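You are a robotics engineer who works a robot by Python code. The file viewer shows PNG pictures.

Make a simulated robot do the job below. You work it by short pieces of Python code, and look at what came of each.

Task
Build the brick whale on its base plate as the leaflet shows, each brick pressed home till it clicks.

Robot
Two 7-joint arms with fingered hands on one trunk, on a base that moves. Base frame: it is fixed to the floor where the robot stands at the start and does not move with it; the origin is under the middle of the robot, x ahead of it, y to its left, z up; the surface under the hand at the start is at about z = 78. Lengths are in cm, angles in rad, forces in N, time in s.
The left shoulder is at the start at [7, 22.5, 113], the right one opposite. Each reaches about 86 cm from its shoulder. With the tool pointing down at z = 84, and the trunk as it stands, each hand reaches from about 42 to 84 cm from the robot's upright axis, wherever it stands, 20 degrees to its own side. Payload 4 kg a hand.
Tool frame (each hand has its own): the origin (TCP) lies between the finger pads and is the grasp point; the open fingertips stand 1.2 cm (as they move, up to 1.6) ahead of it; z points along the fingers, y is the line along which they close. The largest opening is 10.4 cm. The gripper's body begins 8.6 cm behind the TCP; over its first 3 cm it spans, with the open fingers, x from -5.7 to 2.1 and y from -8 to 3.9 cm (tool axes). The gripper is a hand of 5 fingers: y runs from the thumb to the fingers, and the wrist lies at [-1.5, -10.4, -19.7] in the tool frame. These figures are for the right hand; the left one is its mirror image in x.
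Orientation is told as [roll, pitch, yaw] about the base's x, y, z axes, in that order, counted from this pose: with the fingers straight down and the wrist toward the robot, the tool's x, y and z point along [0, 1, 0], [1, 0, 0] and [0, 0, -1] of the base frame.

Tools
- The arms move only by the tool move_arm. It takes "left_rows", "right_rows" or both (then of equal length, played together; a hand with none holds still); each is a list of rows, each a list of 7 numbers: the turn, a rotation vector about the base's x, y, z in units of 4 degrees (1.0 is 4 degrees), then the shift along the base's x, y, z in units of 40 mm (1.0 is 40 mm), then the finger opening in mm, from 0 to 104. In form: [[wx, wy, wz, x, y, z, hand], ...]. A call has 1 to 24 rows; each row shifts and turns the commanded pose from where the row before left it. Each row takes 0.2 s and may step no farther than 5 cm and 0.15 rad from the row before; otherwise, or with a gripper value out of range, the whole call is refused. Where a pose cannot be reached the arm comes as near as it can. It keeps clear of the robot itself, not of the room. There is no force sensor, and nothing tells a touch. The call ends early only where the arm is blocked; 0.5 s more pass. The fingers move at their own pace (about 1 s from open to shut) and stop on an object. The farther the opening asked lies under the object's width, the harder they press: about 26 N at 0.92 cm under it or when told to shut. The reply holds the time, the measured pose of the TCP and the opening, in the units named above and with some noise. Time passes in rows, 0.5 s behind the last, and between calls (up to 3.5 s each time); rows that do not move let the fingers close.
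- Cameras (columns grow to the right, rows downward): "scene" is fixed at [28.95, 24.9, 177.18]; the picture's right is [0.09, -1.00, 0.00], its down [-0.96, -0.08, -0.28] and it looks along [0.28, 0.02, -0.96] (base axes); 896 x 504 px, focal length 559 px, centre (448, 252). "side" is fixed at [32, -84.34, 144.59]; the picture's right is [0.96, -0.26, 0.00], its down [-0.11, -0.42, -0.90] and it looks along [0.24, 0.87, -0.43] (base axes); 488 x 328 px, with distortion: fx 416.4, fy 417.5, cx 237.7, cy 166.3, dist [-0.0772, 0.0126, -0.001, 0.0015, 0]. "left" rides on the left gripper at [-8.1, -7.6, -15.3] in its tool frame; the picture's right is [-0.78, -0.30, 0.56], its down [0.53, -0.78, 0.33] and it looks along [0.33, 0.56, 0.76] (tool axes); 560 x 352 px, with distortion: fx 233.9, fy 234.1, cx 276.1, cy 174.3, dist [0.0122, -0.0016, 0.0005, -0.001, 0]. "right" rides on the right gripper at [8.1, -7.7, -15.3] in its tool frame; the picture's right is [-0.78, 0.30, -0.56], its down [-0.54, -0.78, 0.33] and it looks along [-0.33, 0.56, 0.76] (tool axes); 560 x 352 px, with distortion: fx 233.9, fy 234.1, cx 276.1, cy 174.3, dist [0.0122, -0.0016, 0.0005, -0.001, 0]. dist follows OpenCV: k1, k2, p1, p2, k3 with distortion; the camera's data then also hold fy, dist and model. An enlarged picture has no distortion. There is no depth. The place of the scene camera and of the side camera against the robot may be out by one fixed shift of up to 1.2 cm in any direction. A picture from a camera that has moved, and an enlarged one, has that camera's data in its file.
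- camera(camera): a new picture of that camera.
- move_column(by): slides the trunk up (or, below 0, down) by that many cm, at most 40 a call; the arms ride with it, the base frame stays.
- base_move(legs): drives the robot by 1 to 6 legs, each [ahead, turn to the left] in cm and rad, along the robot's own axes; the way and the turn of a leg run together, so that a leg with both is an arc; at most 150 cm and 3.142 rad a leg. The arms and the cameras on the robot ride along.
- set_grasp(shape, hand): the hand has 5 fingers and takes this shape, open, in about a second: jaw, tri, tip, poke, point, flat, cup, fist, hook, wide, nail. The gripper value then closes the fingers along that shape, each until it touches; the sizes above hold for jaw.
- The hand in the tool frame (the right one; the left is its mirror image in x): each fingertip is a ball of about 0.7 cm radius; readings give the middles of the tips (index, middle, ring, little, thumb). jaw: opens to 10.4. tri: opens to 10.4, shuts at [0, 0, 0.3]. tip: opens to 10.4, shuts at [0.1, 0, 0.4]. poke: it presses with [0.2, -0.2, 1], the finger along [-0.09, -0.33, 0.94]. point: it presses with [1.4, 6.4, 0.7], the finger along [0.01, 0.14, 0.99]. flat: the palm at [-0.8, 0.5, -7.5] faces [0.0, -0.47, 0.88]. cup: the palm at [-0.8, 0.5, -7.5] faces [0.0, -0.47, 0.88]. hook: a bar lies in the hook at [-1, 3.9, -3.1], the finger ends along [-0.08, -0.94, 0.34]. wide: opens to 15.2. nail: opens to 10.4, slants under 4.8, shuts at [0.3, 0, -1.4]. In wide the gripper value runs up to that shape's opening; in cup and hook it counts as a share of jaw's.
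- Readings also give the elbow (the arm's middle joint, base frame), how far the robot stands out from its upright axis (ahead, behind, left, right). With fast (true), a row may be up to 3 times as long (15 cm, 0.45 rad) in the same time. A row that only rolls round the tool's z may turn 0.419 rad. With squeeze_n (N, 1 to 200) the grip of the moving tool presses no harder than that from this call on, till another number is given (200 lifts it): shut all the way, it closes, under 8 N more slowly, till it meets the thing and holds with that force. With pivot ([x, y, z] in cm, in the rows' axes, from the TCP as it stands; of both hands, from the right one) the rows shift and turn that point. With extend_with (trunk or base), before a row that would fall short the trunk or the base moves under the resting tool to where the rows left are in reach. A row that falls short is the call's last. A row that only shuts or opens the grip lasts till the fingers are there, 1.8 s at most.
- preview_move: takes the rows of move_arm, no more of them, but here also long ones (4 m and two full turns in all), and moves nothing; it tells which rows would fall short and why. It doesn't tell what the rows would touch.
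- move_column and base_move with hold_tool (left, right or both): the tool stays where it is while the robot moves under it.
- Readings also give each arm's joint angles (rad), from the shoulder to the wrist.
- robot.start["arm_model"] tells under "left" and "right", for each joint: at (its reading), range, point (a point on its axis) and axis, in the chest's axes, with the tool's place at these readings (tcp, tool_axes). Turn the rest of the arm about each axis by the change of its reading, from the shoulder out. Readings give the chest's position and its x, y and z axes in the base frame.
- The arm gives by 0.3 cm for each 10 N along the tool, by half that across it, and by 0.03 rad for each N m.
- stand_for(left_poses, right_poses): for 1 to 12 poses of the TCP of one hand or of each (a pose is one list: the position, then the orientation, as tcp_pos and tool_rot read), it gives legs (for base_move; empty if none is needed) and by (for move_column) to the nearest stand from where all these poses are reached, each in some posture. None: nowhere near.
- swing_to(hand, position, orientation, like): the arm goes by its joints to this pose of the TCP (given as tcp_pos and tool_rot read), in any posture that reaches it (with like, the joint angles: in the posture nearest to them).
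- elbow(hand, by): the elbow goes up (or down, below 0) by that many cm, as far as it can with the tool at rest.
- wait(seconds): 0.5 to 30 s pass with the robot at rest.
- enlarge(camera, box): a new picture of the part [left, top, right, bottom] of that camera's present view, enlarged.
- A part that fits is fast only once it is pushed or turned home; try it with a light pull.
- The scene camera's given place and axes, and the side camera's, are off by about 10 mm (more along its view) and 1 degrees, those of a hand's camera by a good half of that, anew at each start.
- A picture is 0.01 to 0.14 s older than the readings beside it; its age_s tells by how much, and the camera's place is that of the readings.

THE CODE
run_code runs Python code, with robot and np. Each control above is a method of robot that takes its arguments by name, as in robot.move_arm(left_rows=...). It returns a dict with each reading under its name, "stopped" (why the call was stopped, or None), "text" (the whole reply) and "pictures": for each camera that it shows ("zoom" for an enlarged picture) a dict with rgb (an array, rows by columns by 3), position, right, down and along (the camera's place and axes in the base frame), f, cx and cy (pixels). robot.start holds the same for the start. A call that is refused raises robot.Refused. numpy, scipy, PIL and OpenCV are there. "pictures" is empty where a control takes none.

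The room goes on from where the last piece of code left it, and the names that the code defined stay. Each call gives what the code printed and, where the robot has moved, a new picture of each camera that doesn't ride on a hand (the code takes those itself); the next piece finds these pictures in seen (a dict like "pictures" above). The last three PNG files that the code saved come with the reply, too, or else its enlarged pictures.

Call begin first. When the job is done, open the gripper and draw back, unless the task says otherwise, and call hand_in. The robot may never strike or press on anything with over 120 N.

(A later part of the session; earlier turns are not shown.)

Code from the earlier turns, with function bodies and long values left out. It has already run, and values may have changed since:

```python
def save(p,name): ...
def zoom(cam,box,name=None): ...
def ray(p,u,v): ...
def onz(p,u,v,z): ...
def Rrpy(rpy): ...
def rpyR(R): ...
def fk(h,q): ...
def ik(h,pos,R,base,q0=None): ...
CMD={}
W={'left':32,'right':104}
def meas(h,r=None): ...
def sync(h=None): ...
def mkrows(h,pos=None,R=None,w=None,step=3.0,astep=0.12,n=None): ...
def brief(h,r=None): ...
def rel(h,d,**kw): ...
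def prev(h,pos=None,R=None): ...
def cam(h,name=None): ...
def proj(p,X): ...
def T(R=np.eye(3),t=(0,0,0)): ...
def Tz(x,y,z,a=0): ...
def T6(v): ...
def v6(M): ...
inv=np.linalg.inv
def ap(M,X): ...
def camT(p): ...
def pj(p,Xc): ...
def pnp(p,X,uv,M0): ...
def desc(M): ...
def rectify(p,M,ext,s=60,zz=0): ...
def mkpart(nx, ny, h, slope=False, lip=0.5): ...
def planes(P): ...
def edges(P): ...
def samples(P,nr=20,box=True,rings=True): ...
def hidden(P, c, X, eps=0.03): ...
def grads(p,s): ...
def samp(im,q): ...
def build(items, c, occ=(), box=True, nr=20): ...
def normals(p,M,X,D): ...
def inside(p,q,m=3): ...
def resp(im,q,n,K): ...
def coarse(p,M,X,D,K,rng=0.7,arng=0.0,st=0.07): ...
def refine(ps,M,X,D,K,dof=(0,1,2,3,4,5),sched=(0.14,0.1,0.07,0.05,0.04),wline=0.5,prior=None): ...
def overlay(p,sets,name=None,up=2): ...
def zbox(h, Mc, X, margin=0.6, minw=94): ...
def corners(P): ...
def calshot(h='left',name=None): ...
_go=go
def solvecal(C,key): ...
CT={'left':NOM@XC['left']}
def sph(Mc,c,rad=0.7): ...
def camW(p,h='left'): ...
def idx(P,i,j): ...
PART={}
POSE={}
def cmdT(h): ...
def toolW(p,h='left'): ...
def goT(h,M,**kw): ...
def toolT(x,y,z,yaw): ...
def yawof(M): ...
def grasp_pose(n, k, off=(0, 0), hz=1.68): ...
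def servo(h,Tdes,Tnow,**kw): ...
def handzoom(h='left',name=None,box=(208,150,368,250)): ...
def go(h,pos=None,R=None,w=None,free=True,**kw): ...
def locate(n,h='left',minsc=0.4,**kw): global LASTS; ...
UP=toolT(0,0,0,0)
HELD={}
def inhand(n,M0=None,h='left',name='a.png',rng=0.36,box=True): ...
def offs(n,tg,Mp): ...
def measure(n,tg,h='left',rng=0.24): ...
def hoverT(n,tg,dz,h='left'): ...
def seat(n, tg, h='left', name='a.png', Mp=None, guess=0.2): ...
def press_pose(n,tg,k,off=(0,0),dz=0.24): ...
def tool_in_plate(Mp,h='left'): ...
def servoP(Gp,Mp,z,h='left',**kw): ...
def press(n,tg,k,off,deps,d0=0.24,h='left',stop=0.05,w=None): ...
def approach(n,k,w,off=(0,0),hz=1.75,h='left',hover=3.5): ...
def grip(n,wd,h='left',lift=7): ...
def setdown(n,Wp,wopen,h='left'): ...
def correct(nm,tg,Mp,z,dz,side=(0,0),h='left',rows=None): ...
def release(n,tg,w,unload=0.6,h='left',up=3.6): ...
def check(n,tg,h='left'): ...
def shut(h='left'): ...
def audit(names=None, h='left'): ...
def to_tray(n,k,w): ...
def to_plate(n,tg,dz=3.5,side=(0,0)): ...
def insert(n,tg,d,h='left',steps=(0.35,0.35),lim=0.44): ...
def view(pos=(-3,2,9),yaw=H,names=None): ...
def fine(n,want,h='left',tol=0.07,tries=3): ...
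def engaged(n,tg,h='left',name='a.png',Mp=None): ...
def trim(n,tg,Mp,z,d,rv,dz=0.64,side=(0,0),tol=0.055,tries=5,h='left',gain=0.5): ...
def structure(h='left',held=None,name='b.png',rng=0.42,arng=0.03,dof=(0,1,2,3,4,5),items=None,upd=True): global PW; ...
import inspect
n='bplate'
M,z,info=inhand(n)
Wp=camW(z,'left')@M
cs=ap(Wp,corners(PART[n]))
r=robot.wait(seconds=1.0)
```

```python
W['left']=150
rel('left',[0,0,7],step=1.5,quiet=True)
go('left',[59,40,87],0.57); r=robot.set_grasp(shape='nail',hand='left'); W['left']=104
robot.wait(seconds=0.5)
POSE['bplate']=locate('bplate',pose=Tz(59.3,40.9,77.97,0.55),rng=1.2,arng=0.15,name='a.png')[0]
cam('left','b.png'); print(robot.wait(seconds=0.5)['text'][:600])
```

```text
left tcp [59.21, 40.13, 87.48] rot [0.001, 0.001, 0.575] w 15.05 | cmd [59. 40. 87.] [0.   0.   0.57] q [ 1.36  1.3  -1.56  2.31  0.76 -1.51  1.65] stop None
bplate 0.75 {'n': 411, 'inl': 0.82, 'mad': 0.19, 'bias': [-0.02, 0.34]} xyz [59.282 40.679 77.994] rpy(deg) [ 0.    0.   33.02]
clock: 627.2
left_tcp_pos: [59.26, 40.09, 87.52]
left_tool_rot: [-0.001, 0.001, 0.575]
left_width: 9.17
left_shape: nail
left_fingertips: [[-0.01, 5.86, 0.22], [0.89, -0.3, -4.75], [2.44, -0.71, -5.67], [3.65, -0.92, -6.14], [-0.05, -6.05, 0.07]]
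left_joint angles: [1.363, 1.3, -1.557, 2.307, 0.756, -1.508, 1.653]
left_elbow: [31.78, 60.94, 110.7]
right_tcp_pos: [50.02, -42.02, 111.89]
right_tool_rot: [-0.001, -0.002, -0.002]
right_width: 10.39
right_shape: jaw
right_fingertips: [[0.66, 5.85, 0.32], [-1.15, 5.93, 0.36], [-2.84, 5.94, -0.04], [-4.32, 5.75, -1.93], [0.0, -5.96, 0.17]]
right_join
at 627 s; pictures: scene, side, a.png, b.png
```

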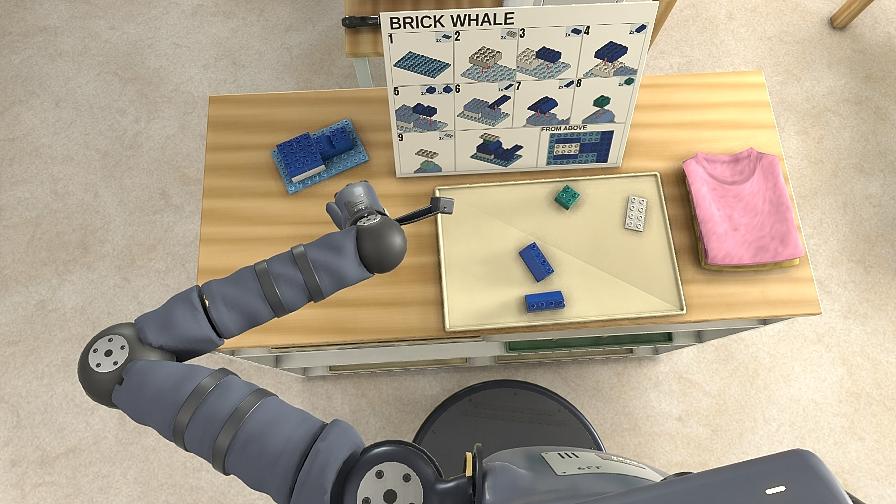

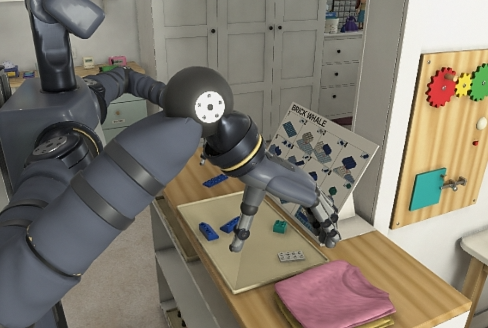

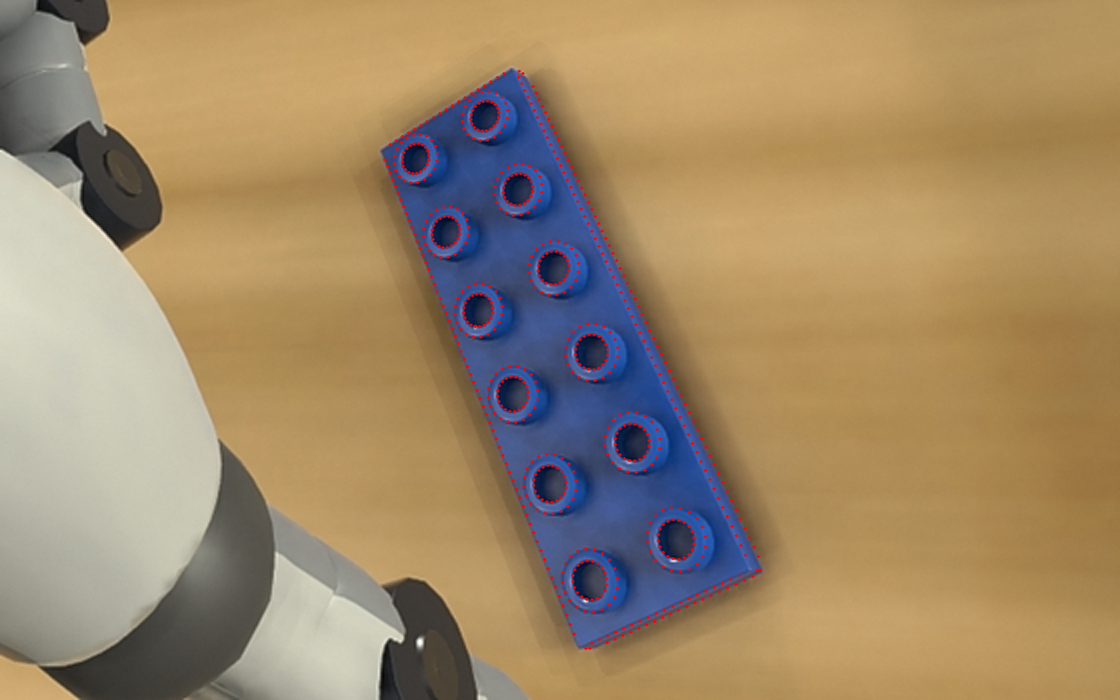

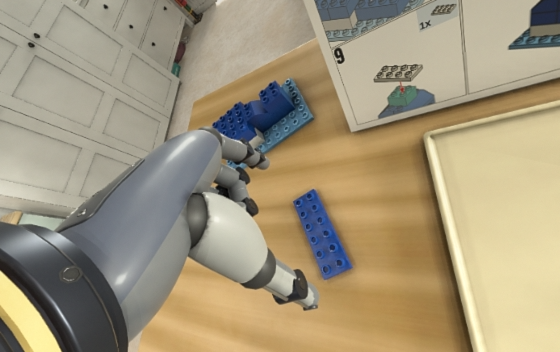

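```python
n='bplate'
G=grasp_pose(n,-1,hz=-0.6); print(G[:3,3],rpyR(G[:3,:3]))
prev('left',G[:3,3]+[0,0,6],G[:3,:3])
print(desc(POSE['green']))
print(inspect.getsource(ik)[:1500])
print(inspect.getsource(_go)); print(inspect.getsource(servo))
```

```text
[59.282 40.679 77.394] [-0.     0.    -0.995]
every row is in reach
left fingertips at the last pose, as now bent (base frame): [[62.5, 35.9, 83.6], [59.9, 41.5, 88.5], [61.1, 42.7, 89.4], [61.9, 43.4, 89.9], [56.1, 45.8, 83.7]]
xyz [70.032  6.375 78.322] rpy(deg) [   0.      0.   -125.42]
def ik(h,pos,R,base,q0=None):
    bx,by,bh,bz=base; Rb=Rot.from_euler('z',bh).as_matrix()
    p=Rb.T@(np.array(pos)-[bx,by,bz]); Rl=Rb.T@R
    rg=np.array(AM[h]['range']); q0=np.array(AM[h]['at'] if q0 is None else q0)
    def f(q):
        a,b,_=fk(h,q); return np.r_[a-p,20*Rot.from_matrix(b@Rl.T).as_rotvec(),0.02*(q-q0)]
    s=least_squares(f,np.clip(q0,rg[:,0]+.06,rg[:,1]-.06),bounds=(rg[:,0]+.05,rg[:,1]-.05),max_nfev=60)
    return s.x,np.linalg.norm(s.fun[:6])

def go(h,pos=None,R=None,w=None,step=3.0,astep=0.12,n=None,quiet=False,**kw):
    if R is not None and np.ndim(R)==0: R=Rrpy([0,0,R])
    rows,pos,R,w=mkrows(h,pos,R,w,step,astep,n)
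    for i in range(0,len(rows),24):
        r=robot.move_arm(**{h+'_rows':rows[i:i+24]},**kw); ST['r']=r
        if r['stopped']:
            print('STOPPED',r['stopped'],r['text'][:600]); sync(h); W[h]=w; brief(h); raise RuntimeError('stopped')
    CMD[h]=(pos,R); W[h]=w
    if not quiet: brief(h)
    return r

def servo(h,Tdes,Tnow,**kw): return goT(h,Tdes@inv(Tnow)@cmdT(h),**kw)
at 630 s; pictures: scene, side
```

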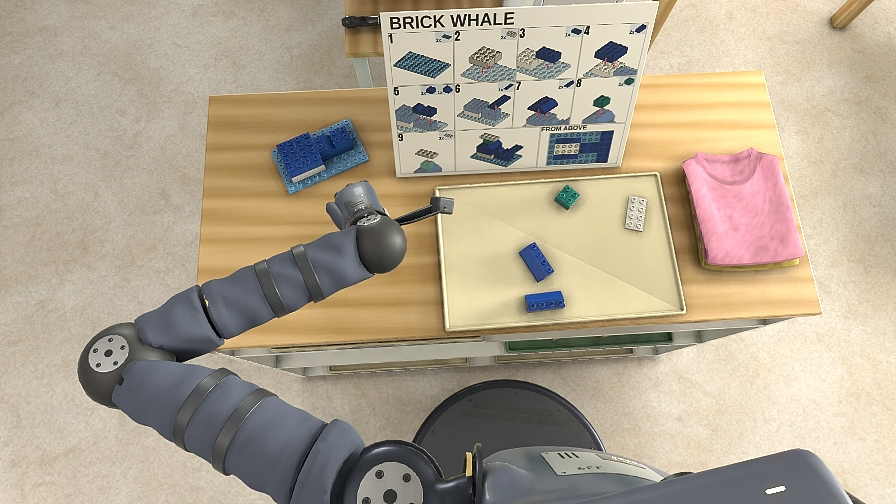

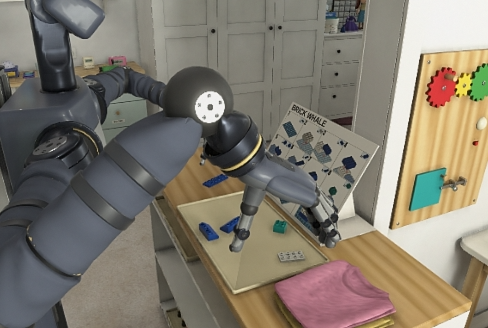

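```python
n='bplate'
G=grasp_pose(n,-1,hz=-0.6)
goT('left',Tz(0,0,8)@G,w=43,quiet=True); r=robot.wait(seconds=1.0); print(r['left_fingertips'],r['left_width'])
goT('left',Tz(0,0,3.5)@G,quiet=True,step=1.5); robot.wait(seconds=0.5)
Wp,im,z,M=locate(n,rng=0.6,arng=0.06,name='a.png'); POSE[n]=Wp
G=grasp_pose(n,-1,hz=-0.6); servo('left',Tz(0,0,1.2)@G,toolW(z,'left'),step=1.0); r=robot.wait(seconds=0.5); print(r['left_fingertips'])
p=cam('left','b.png'); HELD[n]=inv(camW(p,'left'))@Wp; inhand(n,name='c.png');
```

```text
[[-0.09, 2.88, -1.42], [0.89, -0.3, -4.75], [2.59, -0.73, -5.48], [3.59, -0.85, -6.18], [-0.19, -2.94, -1.46]] 4.31
bplate 0.78 {'n': 442, 'inl': 0.9, 'mad': 0.17, 'bias': [0.09, 0.12]} xyz [59.196 40.682 77.987] rpy(deg) [ 0.    0.   32.97]
left tcp [59.17, 40.77, 78.79] rot [-0.004, 0.0, -0.992] w 4.31 | cmd [59.06 40.63 78.24] [-0.004  0.002 -0.998] q [ 1.16  1.4  -1.57  1.83  1.88 -0.68 -0.82] stop None
[[-0.09, 2.88, -1.42], [0.89, -0.3, -4.75], [2.59, -0.73, -5.48], [3.59, -0.85, -6.18], [-0.19, -2.94, -1.46]]
bplate in hand 0.67 {'n': 720, 'inl': 0.77, 'mad': 0.23, 'bias': [0.12, 0.08]} xyz [ 0.118  0.048 -0.866] rpy(deg) [-0.18 -0.58 90.01]
at 639 s; pictures: scene, side, a.png, b.png, c.png
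```

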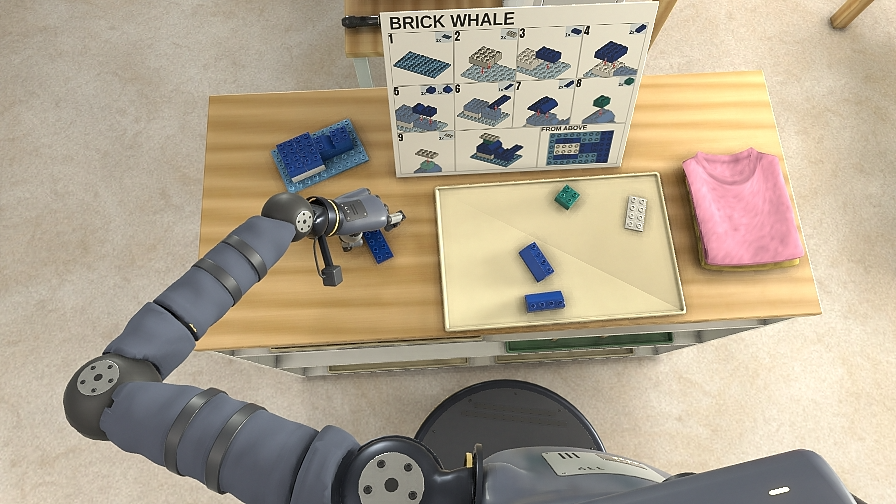

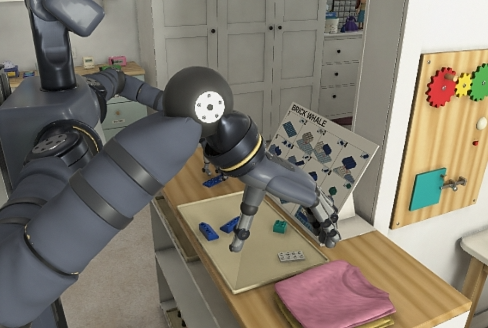

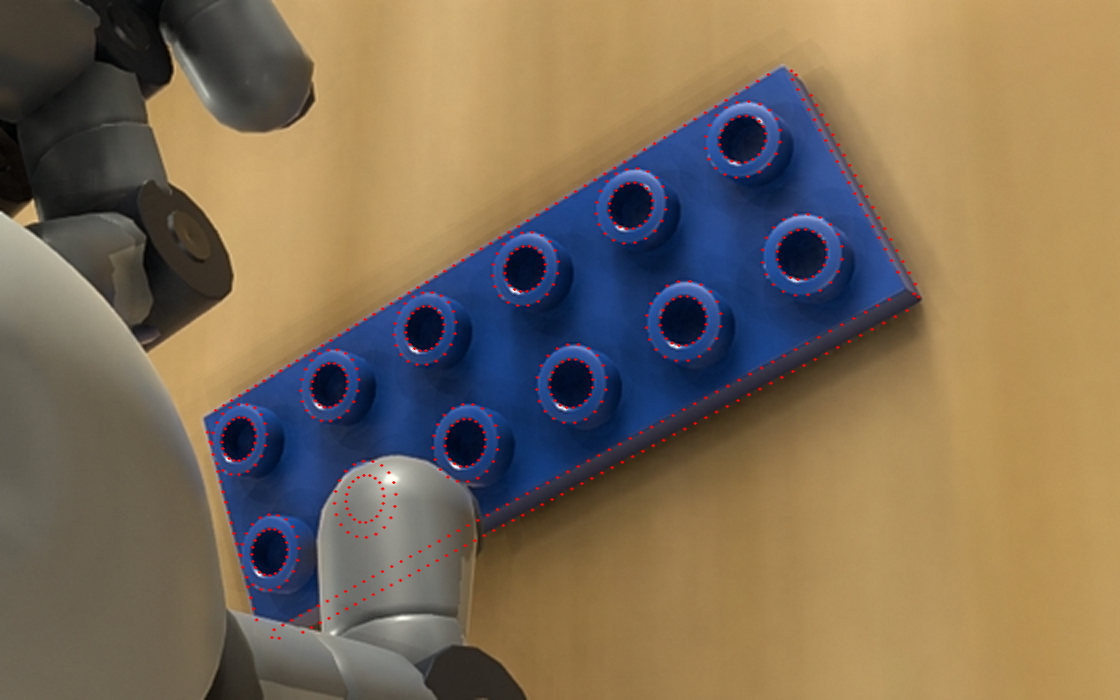

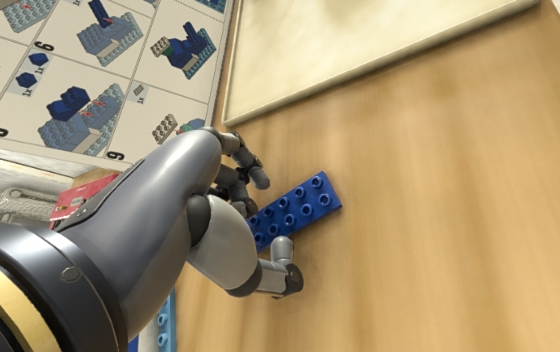

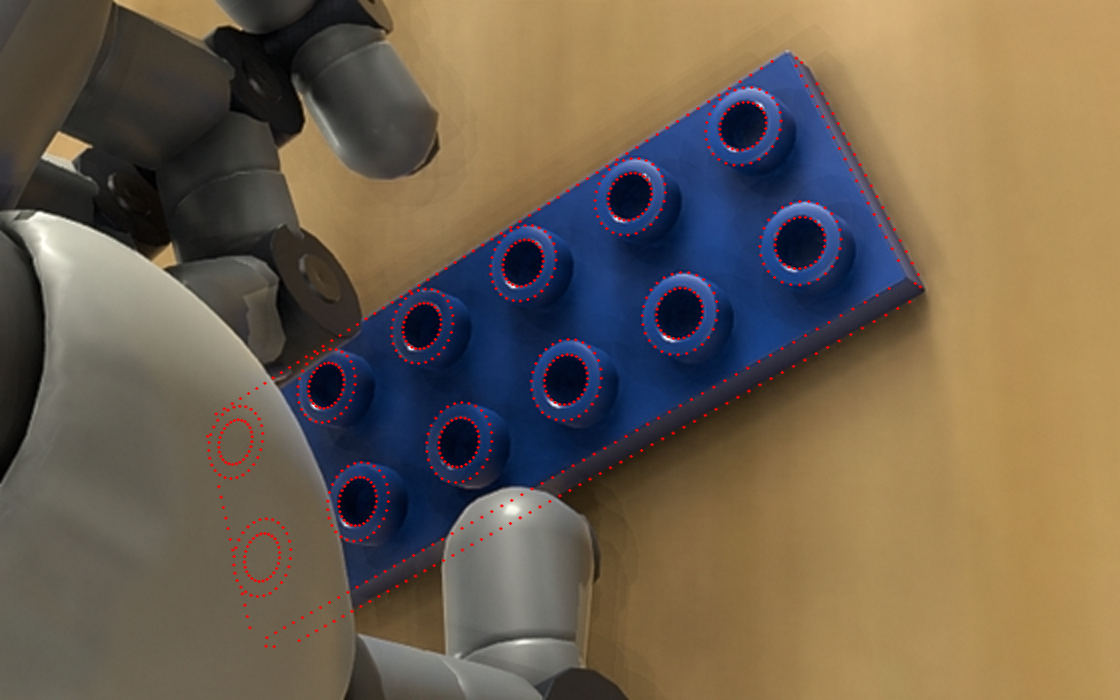

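```python
fine(n,(0.0,-0.12,0.1),tol=0.1,tries=2)
M,z,_=inhand(n,name='b.png'); e=(UP@CT['left']@M)[2,3]
rel('left',[0,0,-(0.68-e)],n=2,free=False,quiet=True); r=robot.wait(seconds=0.5); print(r['left_fingertips'],r['left_tcp_pos'])
p=cam('left'); HELD[n]=inv(camW(p,'left'))@POSE[n]; inhand(n,name='a.png')
r=go('left',w=0,quiet=True,free=False,squeeze_n=5); r=robot.wait(seconds=0.5); print(r['left_fingertips'],r['left_width'])
rel('left',[0,0,3.2],step=0.8,quiet=True); r=robot.wait(seconds=0.5); print(r['left_fingertips'],r['left_width'])
inhand(n,name='c.png');
```

```text
bplate in hand 0.69 {'n': 717, 'inl': 0.77, 'mad': 0.23, 'bias': [0.09, 0.09]} xyz [ 0.117  0.048 -0.866] rpy(deg) [-0.13 -0.57 90.01]
bplate in hand 0.56 {'n': 645, 'inl': 0.69, 'mad': 0.26, 'bias': [0.15, 0.1]} xyz [ 0.011 -0.151 -0.008] rpy(deg) [-0.14 -0.54 90.52]
bplate in hand 0.56 {'n': 635, 'inl': 0.67, 'mad': 0.28, 'bias': [0.14, 0.14]} xyz [ 0.034 -0.111  0.153] rpy(deg) [-0.18 -0.56 90.51]
[[-0.09, 2.88, -1.42], [0.89, -0.3, -4.75], [2.59, -0.73, -5.48], [3.59, -0.85, -6.18], [-0.19, -2.94, -1.46]] [59.37, 40.76, 77.28]
bplate in hand 0.54 {'n': 597, 'inl': 0.62, 'mad': 0.27, 'bias': [0.11, 0.13]} xyz [ 0.021 -0.133  0.62 ] rpy(deg) [-0.12 -0.52 90.5 ]
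[[-0.2, 2.04, -1.43], [0.9, -0.37, -5.53], [2.45, -0.72, -6.34], [3.61, -0.71, -6.85], [-0.22, -2.32, -1.48]] 2.67
[[-0.17, 1.97, -1.28], [0.88, -0.27, -5.72], [2.62, -0.47, -6.42], [3.7, -0.64, -6.8], [-0.14, -2.25, -1.48]] 2.64
bplate in hand 0.52 {'n': 593, 'inl': 0.61, 'mad': 0.25, 'bias': [0.07, 0.15]} xyz [ 0.047 -0.189  0.534] rpy(deg) [ 0.4  -5.2  90.46]
at 646 s; pictures: scene, side, b.png, a.png, c.png
```

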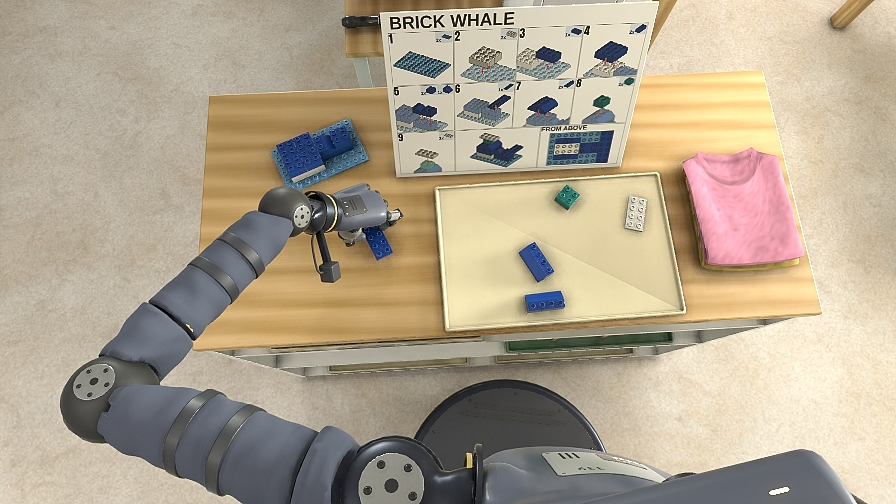

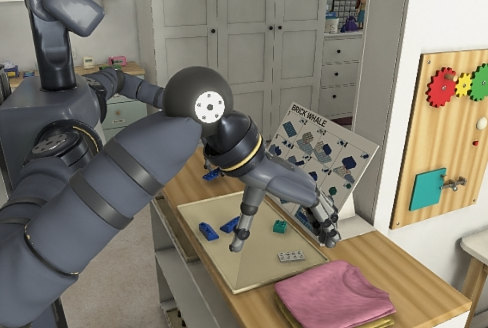

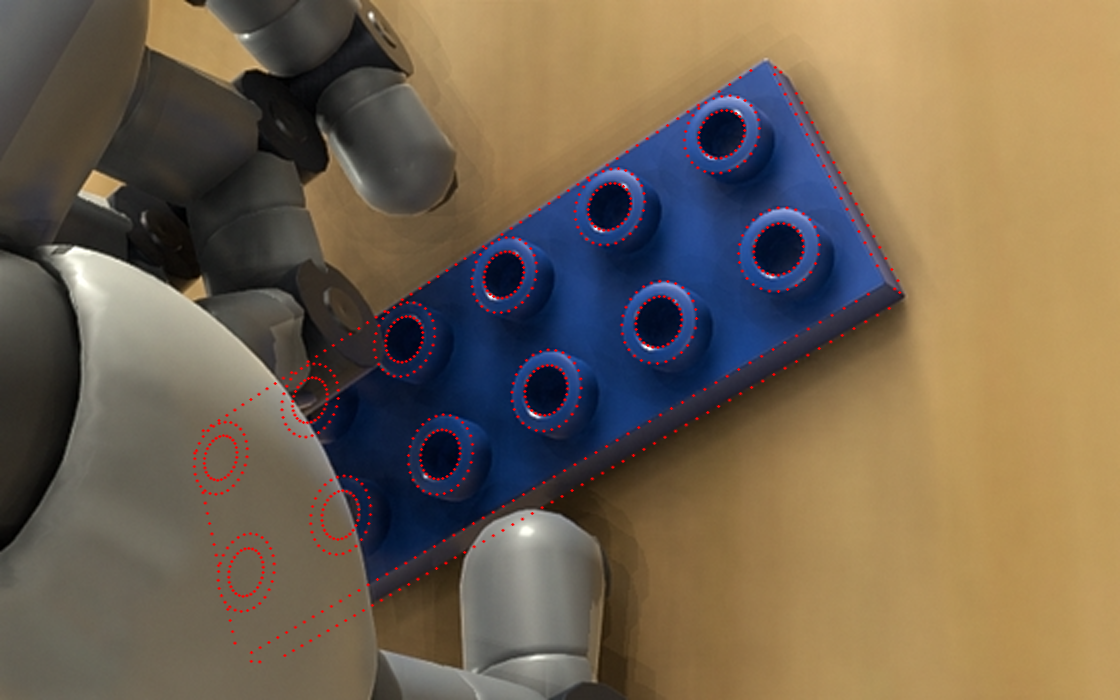

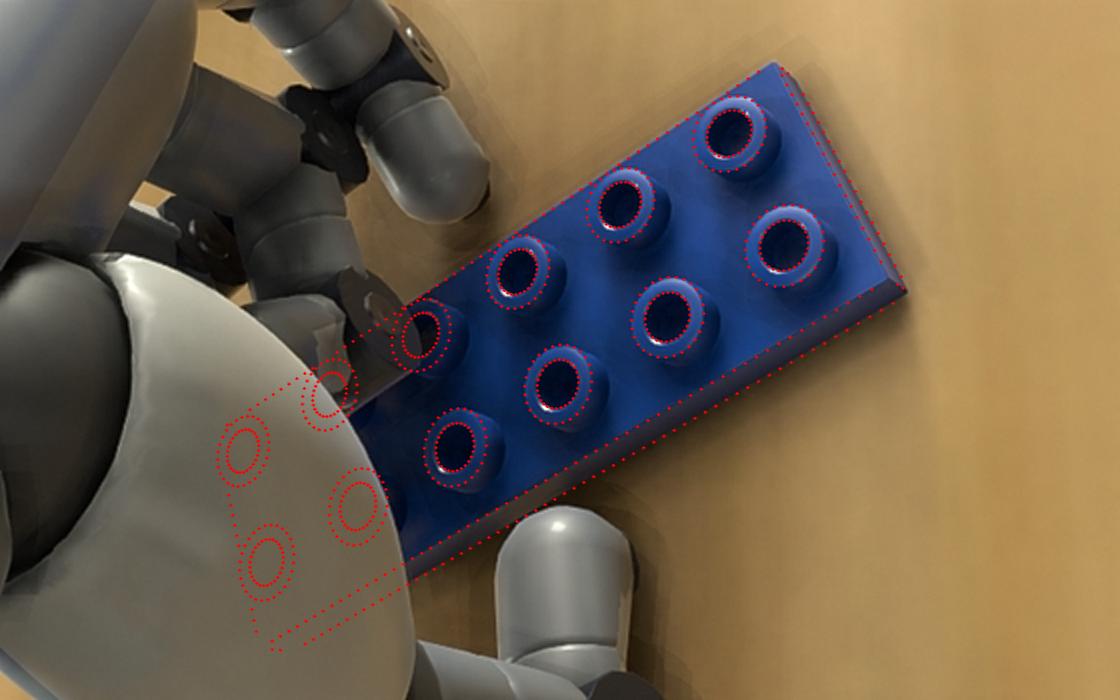

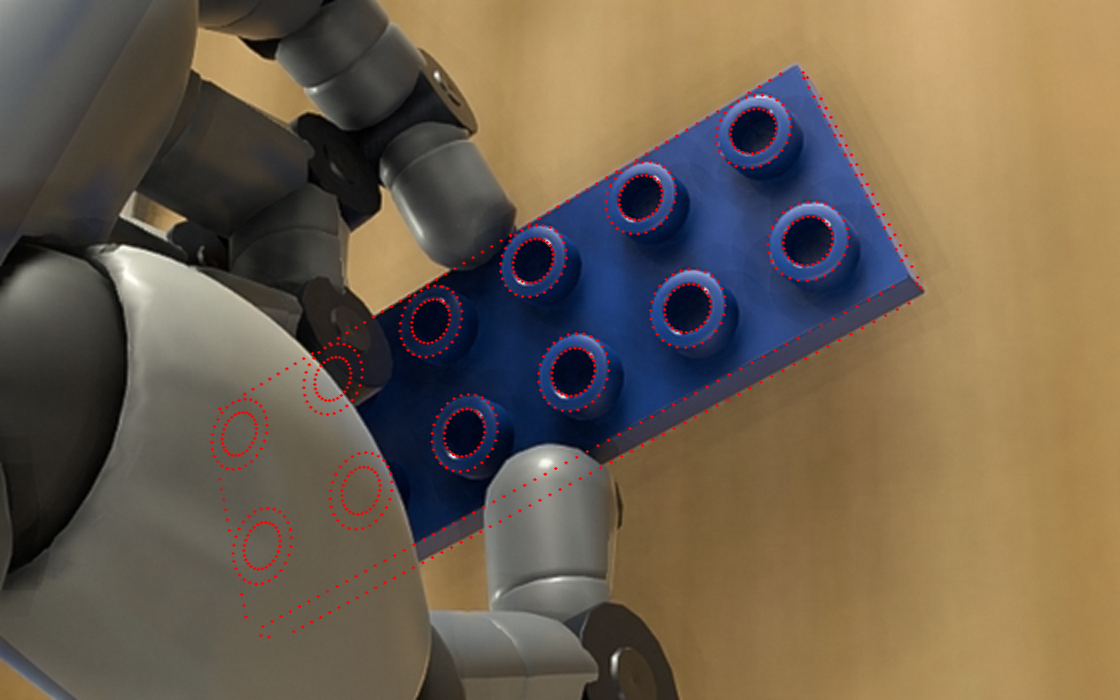

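```python
go('left',[59.3,40.6,85.5],quiet=True,step=1.5)
go('left',[62,24,85.5],-0.4,quiet=True,step=2.5,astep=0.1)
go('left',[66,9,85.5],0.17,quiet=True,step=2.5,astep=0.1); robot.wait(seconds=0.5)
M,z,_=inhand(n,name='c.png')
p=cam('left','b.png')
occ=[(PART[n],inv(POSE['green'])@camW(p,'left')@HELD[n])]
POSE['green']=locate('green',rng=0.9,arng=0.15,name='a.png',occ=occ)[0]
```

```text
bplate in hand 0.53 {'n': 594, 'inl': 0.58, 'mad': 0.21, 'bias': [-0.0, 0.17]} xyz [ 0.027 -0.145  0.447] rpy(deg) [ 0.83 -8.92 88.85]
green 0.72 {'n': 40, 'inl': 0.93, 'mad': 0.15, 'bias': [-0.13, 0.13]} xyz [69.989  6.475 78.414] rpy(deg) [   0.      0.   -122.95]
at 652 s; pictures: scene, side, c.png, b.png, a.png
```

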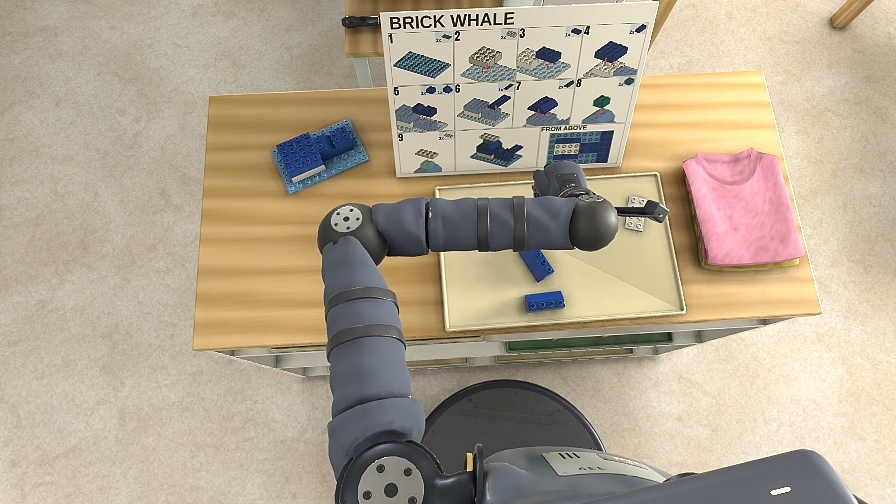

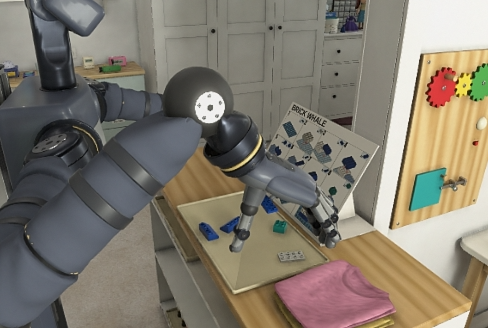

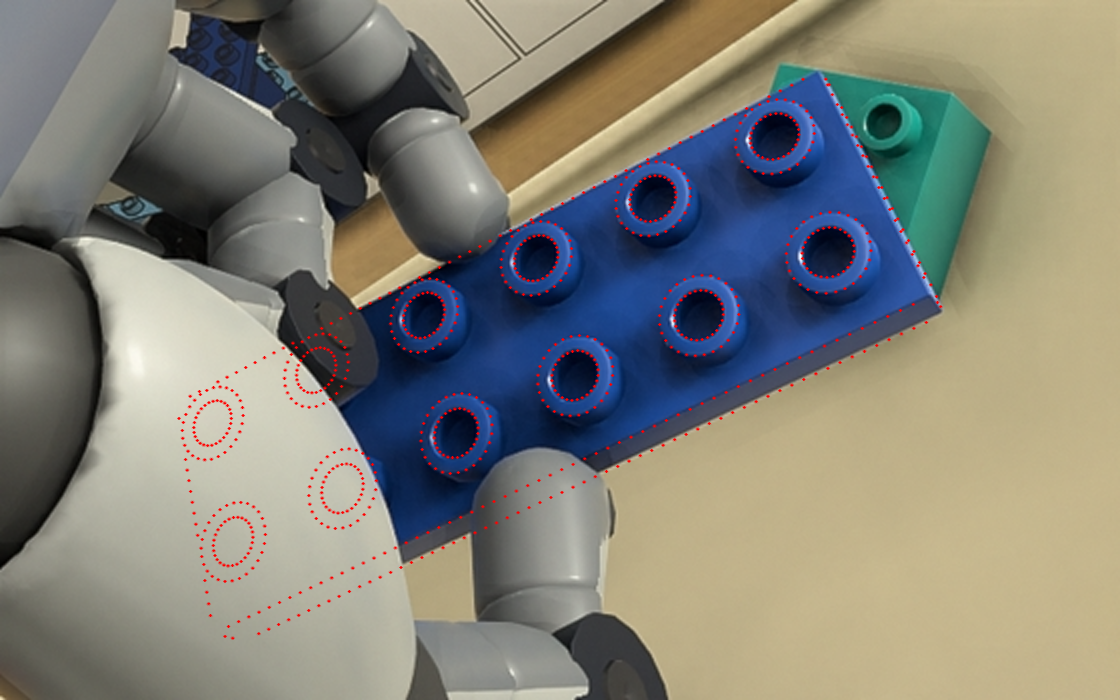

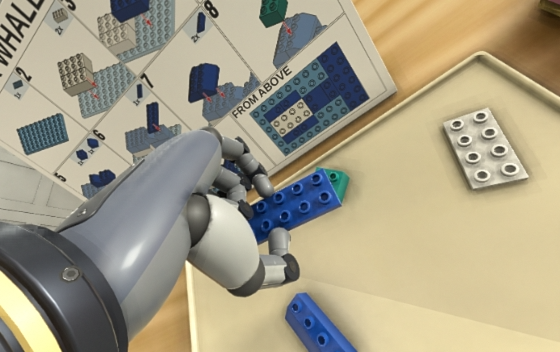

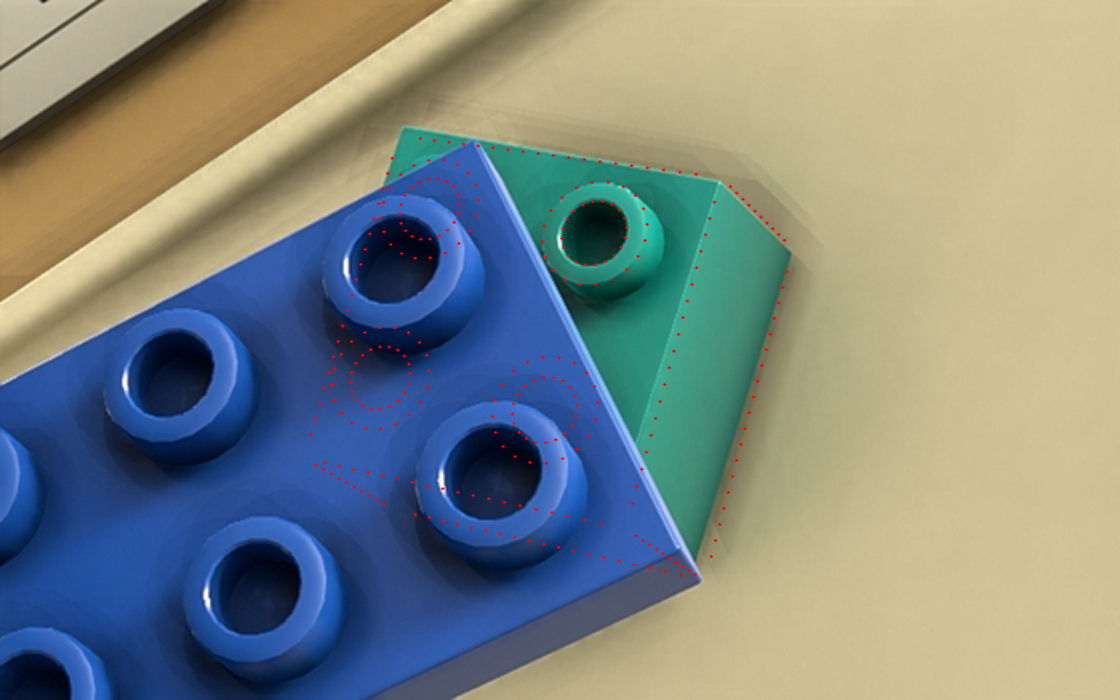

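```python
POSE['green']=Tz(70.02,6.4,78.34,np.radians(-125))
tgt=np.array([70.02,6.4,80.70])
def center_to(n,tgt,dz,**kw):
    M,z,_=inhand(n,name='c.png'); now=camW(z,'left')@M; print(desc(now)); d=tgt+[0,0,dz]-now[:3,3]
    rel('left',d,quiet=True,**kw); robot.wait(seconds=0.5)
go('left',CMD['left'][0]+[0,0,0],0.19,quiet=True)
center_to(n,tgt,2.5,step=1.5)
center_to(n,tgt,0.6,step=0.8)
center_to(n,tgt,0.0,step=0.3)
M,z,_=inhand(n,name='c.png'); print(desc(camW(z,'left')@M))
```

```text
bplate in hand 0.55 {'n': 600, 'inl': 0.59, 'mad': 0.22, 'bias': [0.02, 0.2]} xyz [ 0.021 -0.146  0.45 ] rpy(deg) [ 0.9  -8.91 88.86]
xyz [66.034  8.866 86.465] rpy(deg) [ 0.95 -9.06 99.55]
bplate in hand 0.55 {'n': 582, 'inl': 0.6, 'mad': 0.24, 'bias': [0.01, 0.19]} xyz [ 0.032 -0.129  0.428] rpy(deg) [ 0.82 -9.66 88.96]
xyz [70.314  6.606 82.985] rpy(deg) [ 0.79 -9.75 99.97]
bplate in hand 0.56 {'n': 585, 'inl': 0.61, 'mad': 0.24, 'bias': [-0.03, 0.23]} xyz [ 0.042 -0.124  0.42 ] rpy(deg) [ 0.65 -9.93 88.96]
xyz [69.892  6.381 81.223] rpy(deg) [  0.67 -10.18  99.97]
bplate in hand 0.43 {'n': 573, 'inl': 0.57, 'mad': 0.26, 'bias': [0.05, 0.21]} xyz [ 0.036 -0.172  0.451] rpy(deg) [ 0.56 -2.49 88.96]
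xyz [70.102  6.169 80.716] rpy(deg) [ 0.55 -2.6  99.89]
at 657 s; pictures: scene, side, c.png
```

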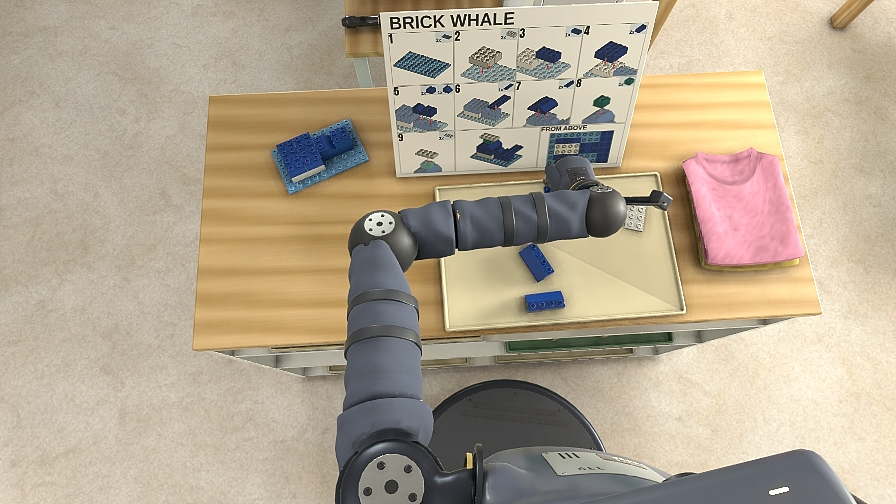

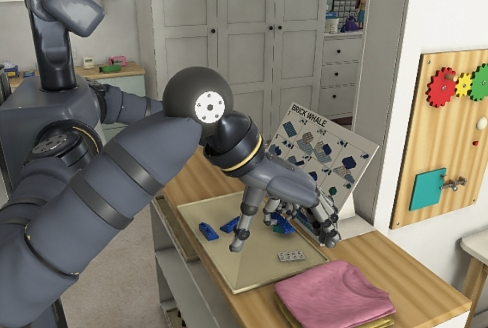

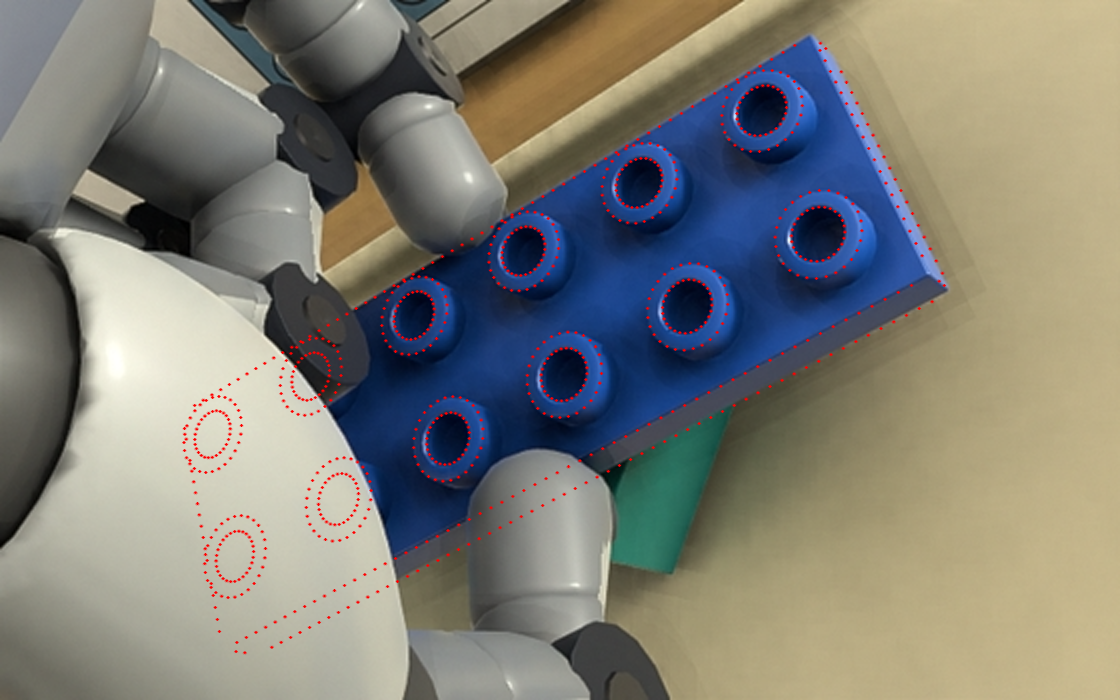

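```python
r=go('left',w=44,quiet=True,squeeze_n=200); r=robot.wait(seconds=0.5); print(r['left_fingertips'])
rel('left',[0,0,3],step=0.8,quiet=True); robot.wait(seconds=0.5)
POSE[n]=locate(n,pose=Tz(70.1,6.17,80.7,np.radians(99.9)),rng=0.5,arng=0.06,dof=(0,1,2,3,4,5),name='a.png')[0]
rel('left',[-3,0,4],step=1.5,quiet=True)
r=robot.set_grasp(shape='tip',hand='left'); W['left']=104; r=robot.wait(seconds=0.5); print(r['left_fingertips'],r['left_width'])
G=grasp_pose(n,2,hz=0.4); print(rpyR(G[:3,:3]))
prev('left',G[:3,3]+[0,0,6],rpyR(G[:3,:3])[2])
```

```text
[[-0.12, 2.85, -1.29], [0.89, -0.43, -4.68], [2.44, -0.56, -5.59], [3.79, -0.8, -6.16], [-0.14, -2.99, -1.47]]
bplate 0.75 {'n': 412, 'inl': 0.85, 'mad': 0.15, 'bias': [0.06, 0.09]} xyz [70.129  6.127 80.774] rpy(deg) [  0.2   -0.01 100.37]
[[-0.11, 5.72, 0.36], [0.89, -0.43, -4.68], [2.44, -0.74, -5.46], [3.61, -0.75, -6.18], [0.01, -6.03, 0.2]] 9.75
[-0.003  0.    -1.39 ]
every row is in reach
left fingertips at the last pose, as now bent (base frame): [[71.4, 0.5, 87.3], [71.1, 6.7, 92.3], [72.7, 7.3, 93.1], [73.7, 7.6, 93.8], [69.2, 12.1, 87.4]]
at 664 s; pictures: scene, side, a.png
```

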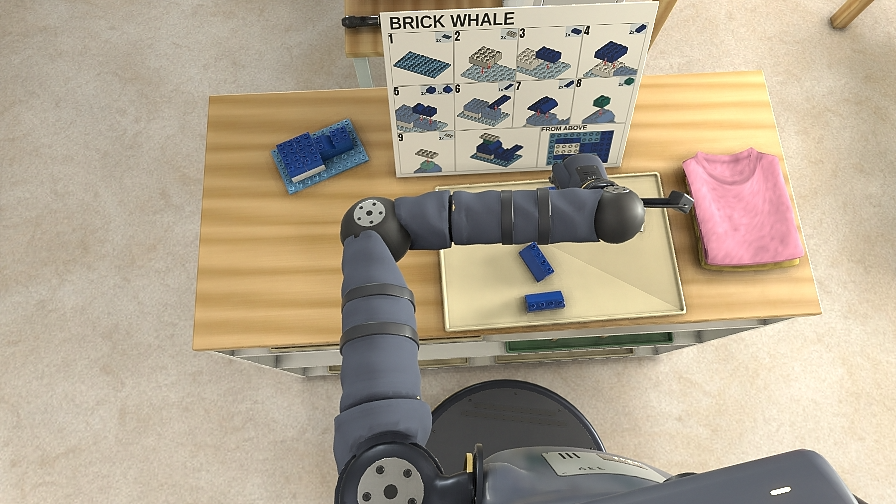

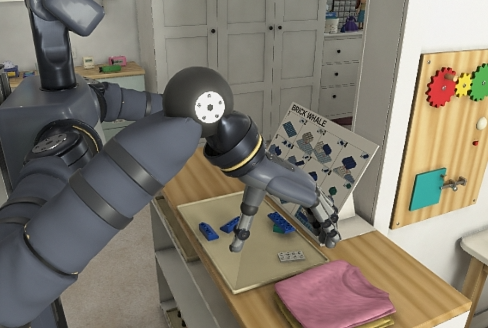

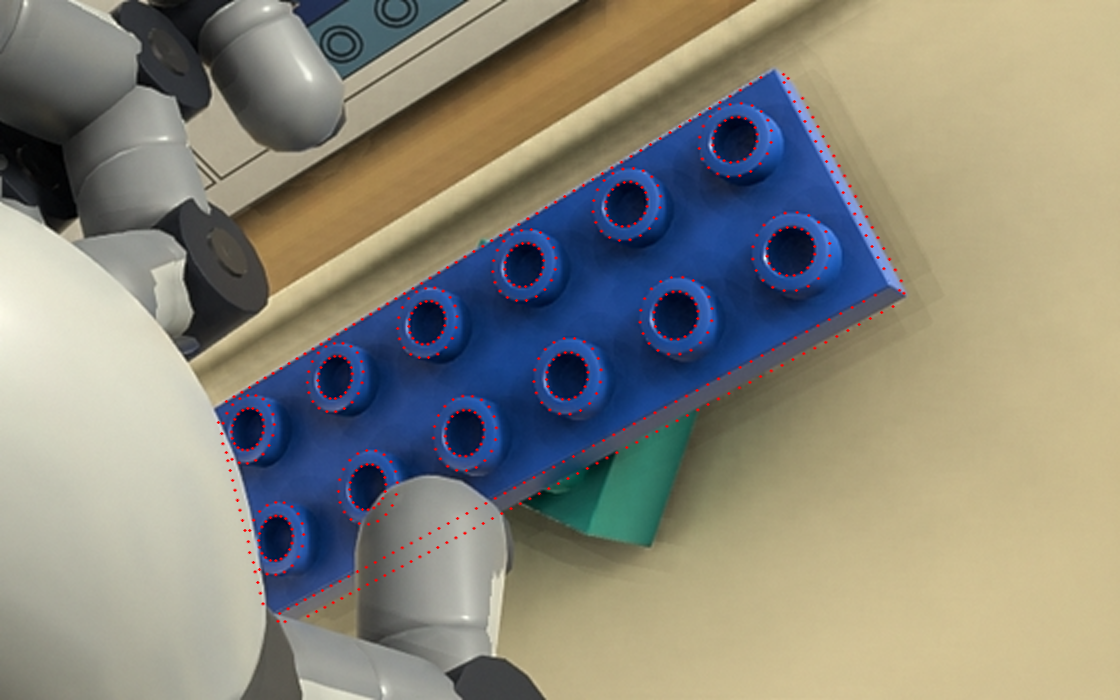

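```python
POSE[n]=Tz(*POSE[n][:3,3],yawof(POSE[n])+np.pi)   # symmetric: turn the label by 180 deg so that k=0
G=grasp_pose(n,0,(0,0.85),hz=0.48); print(rpyR(G[:3,:3]))
go('left',[65,7,88],-0.6,quiet=True); goT('left',Tz(0,0,6)@G,quiet=True); 
goT('left',Tz(0,0,3.0)@G,quiet=True,step=1.5); r=robot.wait(seconds=0.7); print(r['left_fingertips'],r['left_width'])
Wp,im,z,M=locate(n,rng=0.6,arng=0.06,name='a.png'); POSE[n]=Wp; HELD[n]=M
fine(n,(-0.1,-0.85,-2.2),tol=0.08)
r=robot.wait(seconds=0.5); print(r['left_fingertips'],r['left_width']); cam('left','c.png');
```

```text
[ 0.    0.   -1.39]
[[-0.11, 5.72, 0.36], [0.89, -0.43, -4.68], [2.44, -0.74, -5.46], [3.61, -0.75, -6.18], [0.01, -6.03, 0.2]] 9.75
bplate 0.84 {'n': 455, 'inl': 0.93, 'mad': 0.15, 'bias': [0.06, 0.19]} xyz [69.958  6.204 80.648] rpy(deg) [  0.    0.  -79.6]
bplate in hand 0.87 {'n': 865, 'inl': 0.91, 'mad': 0.18, 'bias': [0.02, 0.2]} xyz [-0.018 -1.215 -3.924] rpy(deg) [ 0.05 -0.19  0.02]
bplate in hand 0.83 {'n': 854, 'inl': 0.9, 'mad': 0.21, 'bias': [0.03, 0.21]} xyz [-0.144 -0.913 -2.446] rpy(deg) [ 0.04 -0.21 -0.01]
bplate in hand 0.82 {'n': 845, 'inl': 0.89, 'mad': 0.21, 'bias': [0.06, 0.22]} xyz [-0.05  -0.832 -2.239] rpy(deg) [ 0.05 -0.21 -0.  ]
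[[-0.11, 5.72, 0.36], [0.89, -0.43, -4.68], [2.44, -0.74, -5.46], [3.61, -0.75, -6.18], [0.01, -6.03, 0.2]] 9.75
at 680 s; pictures: scene, side, a.png, b.png, c.png
```

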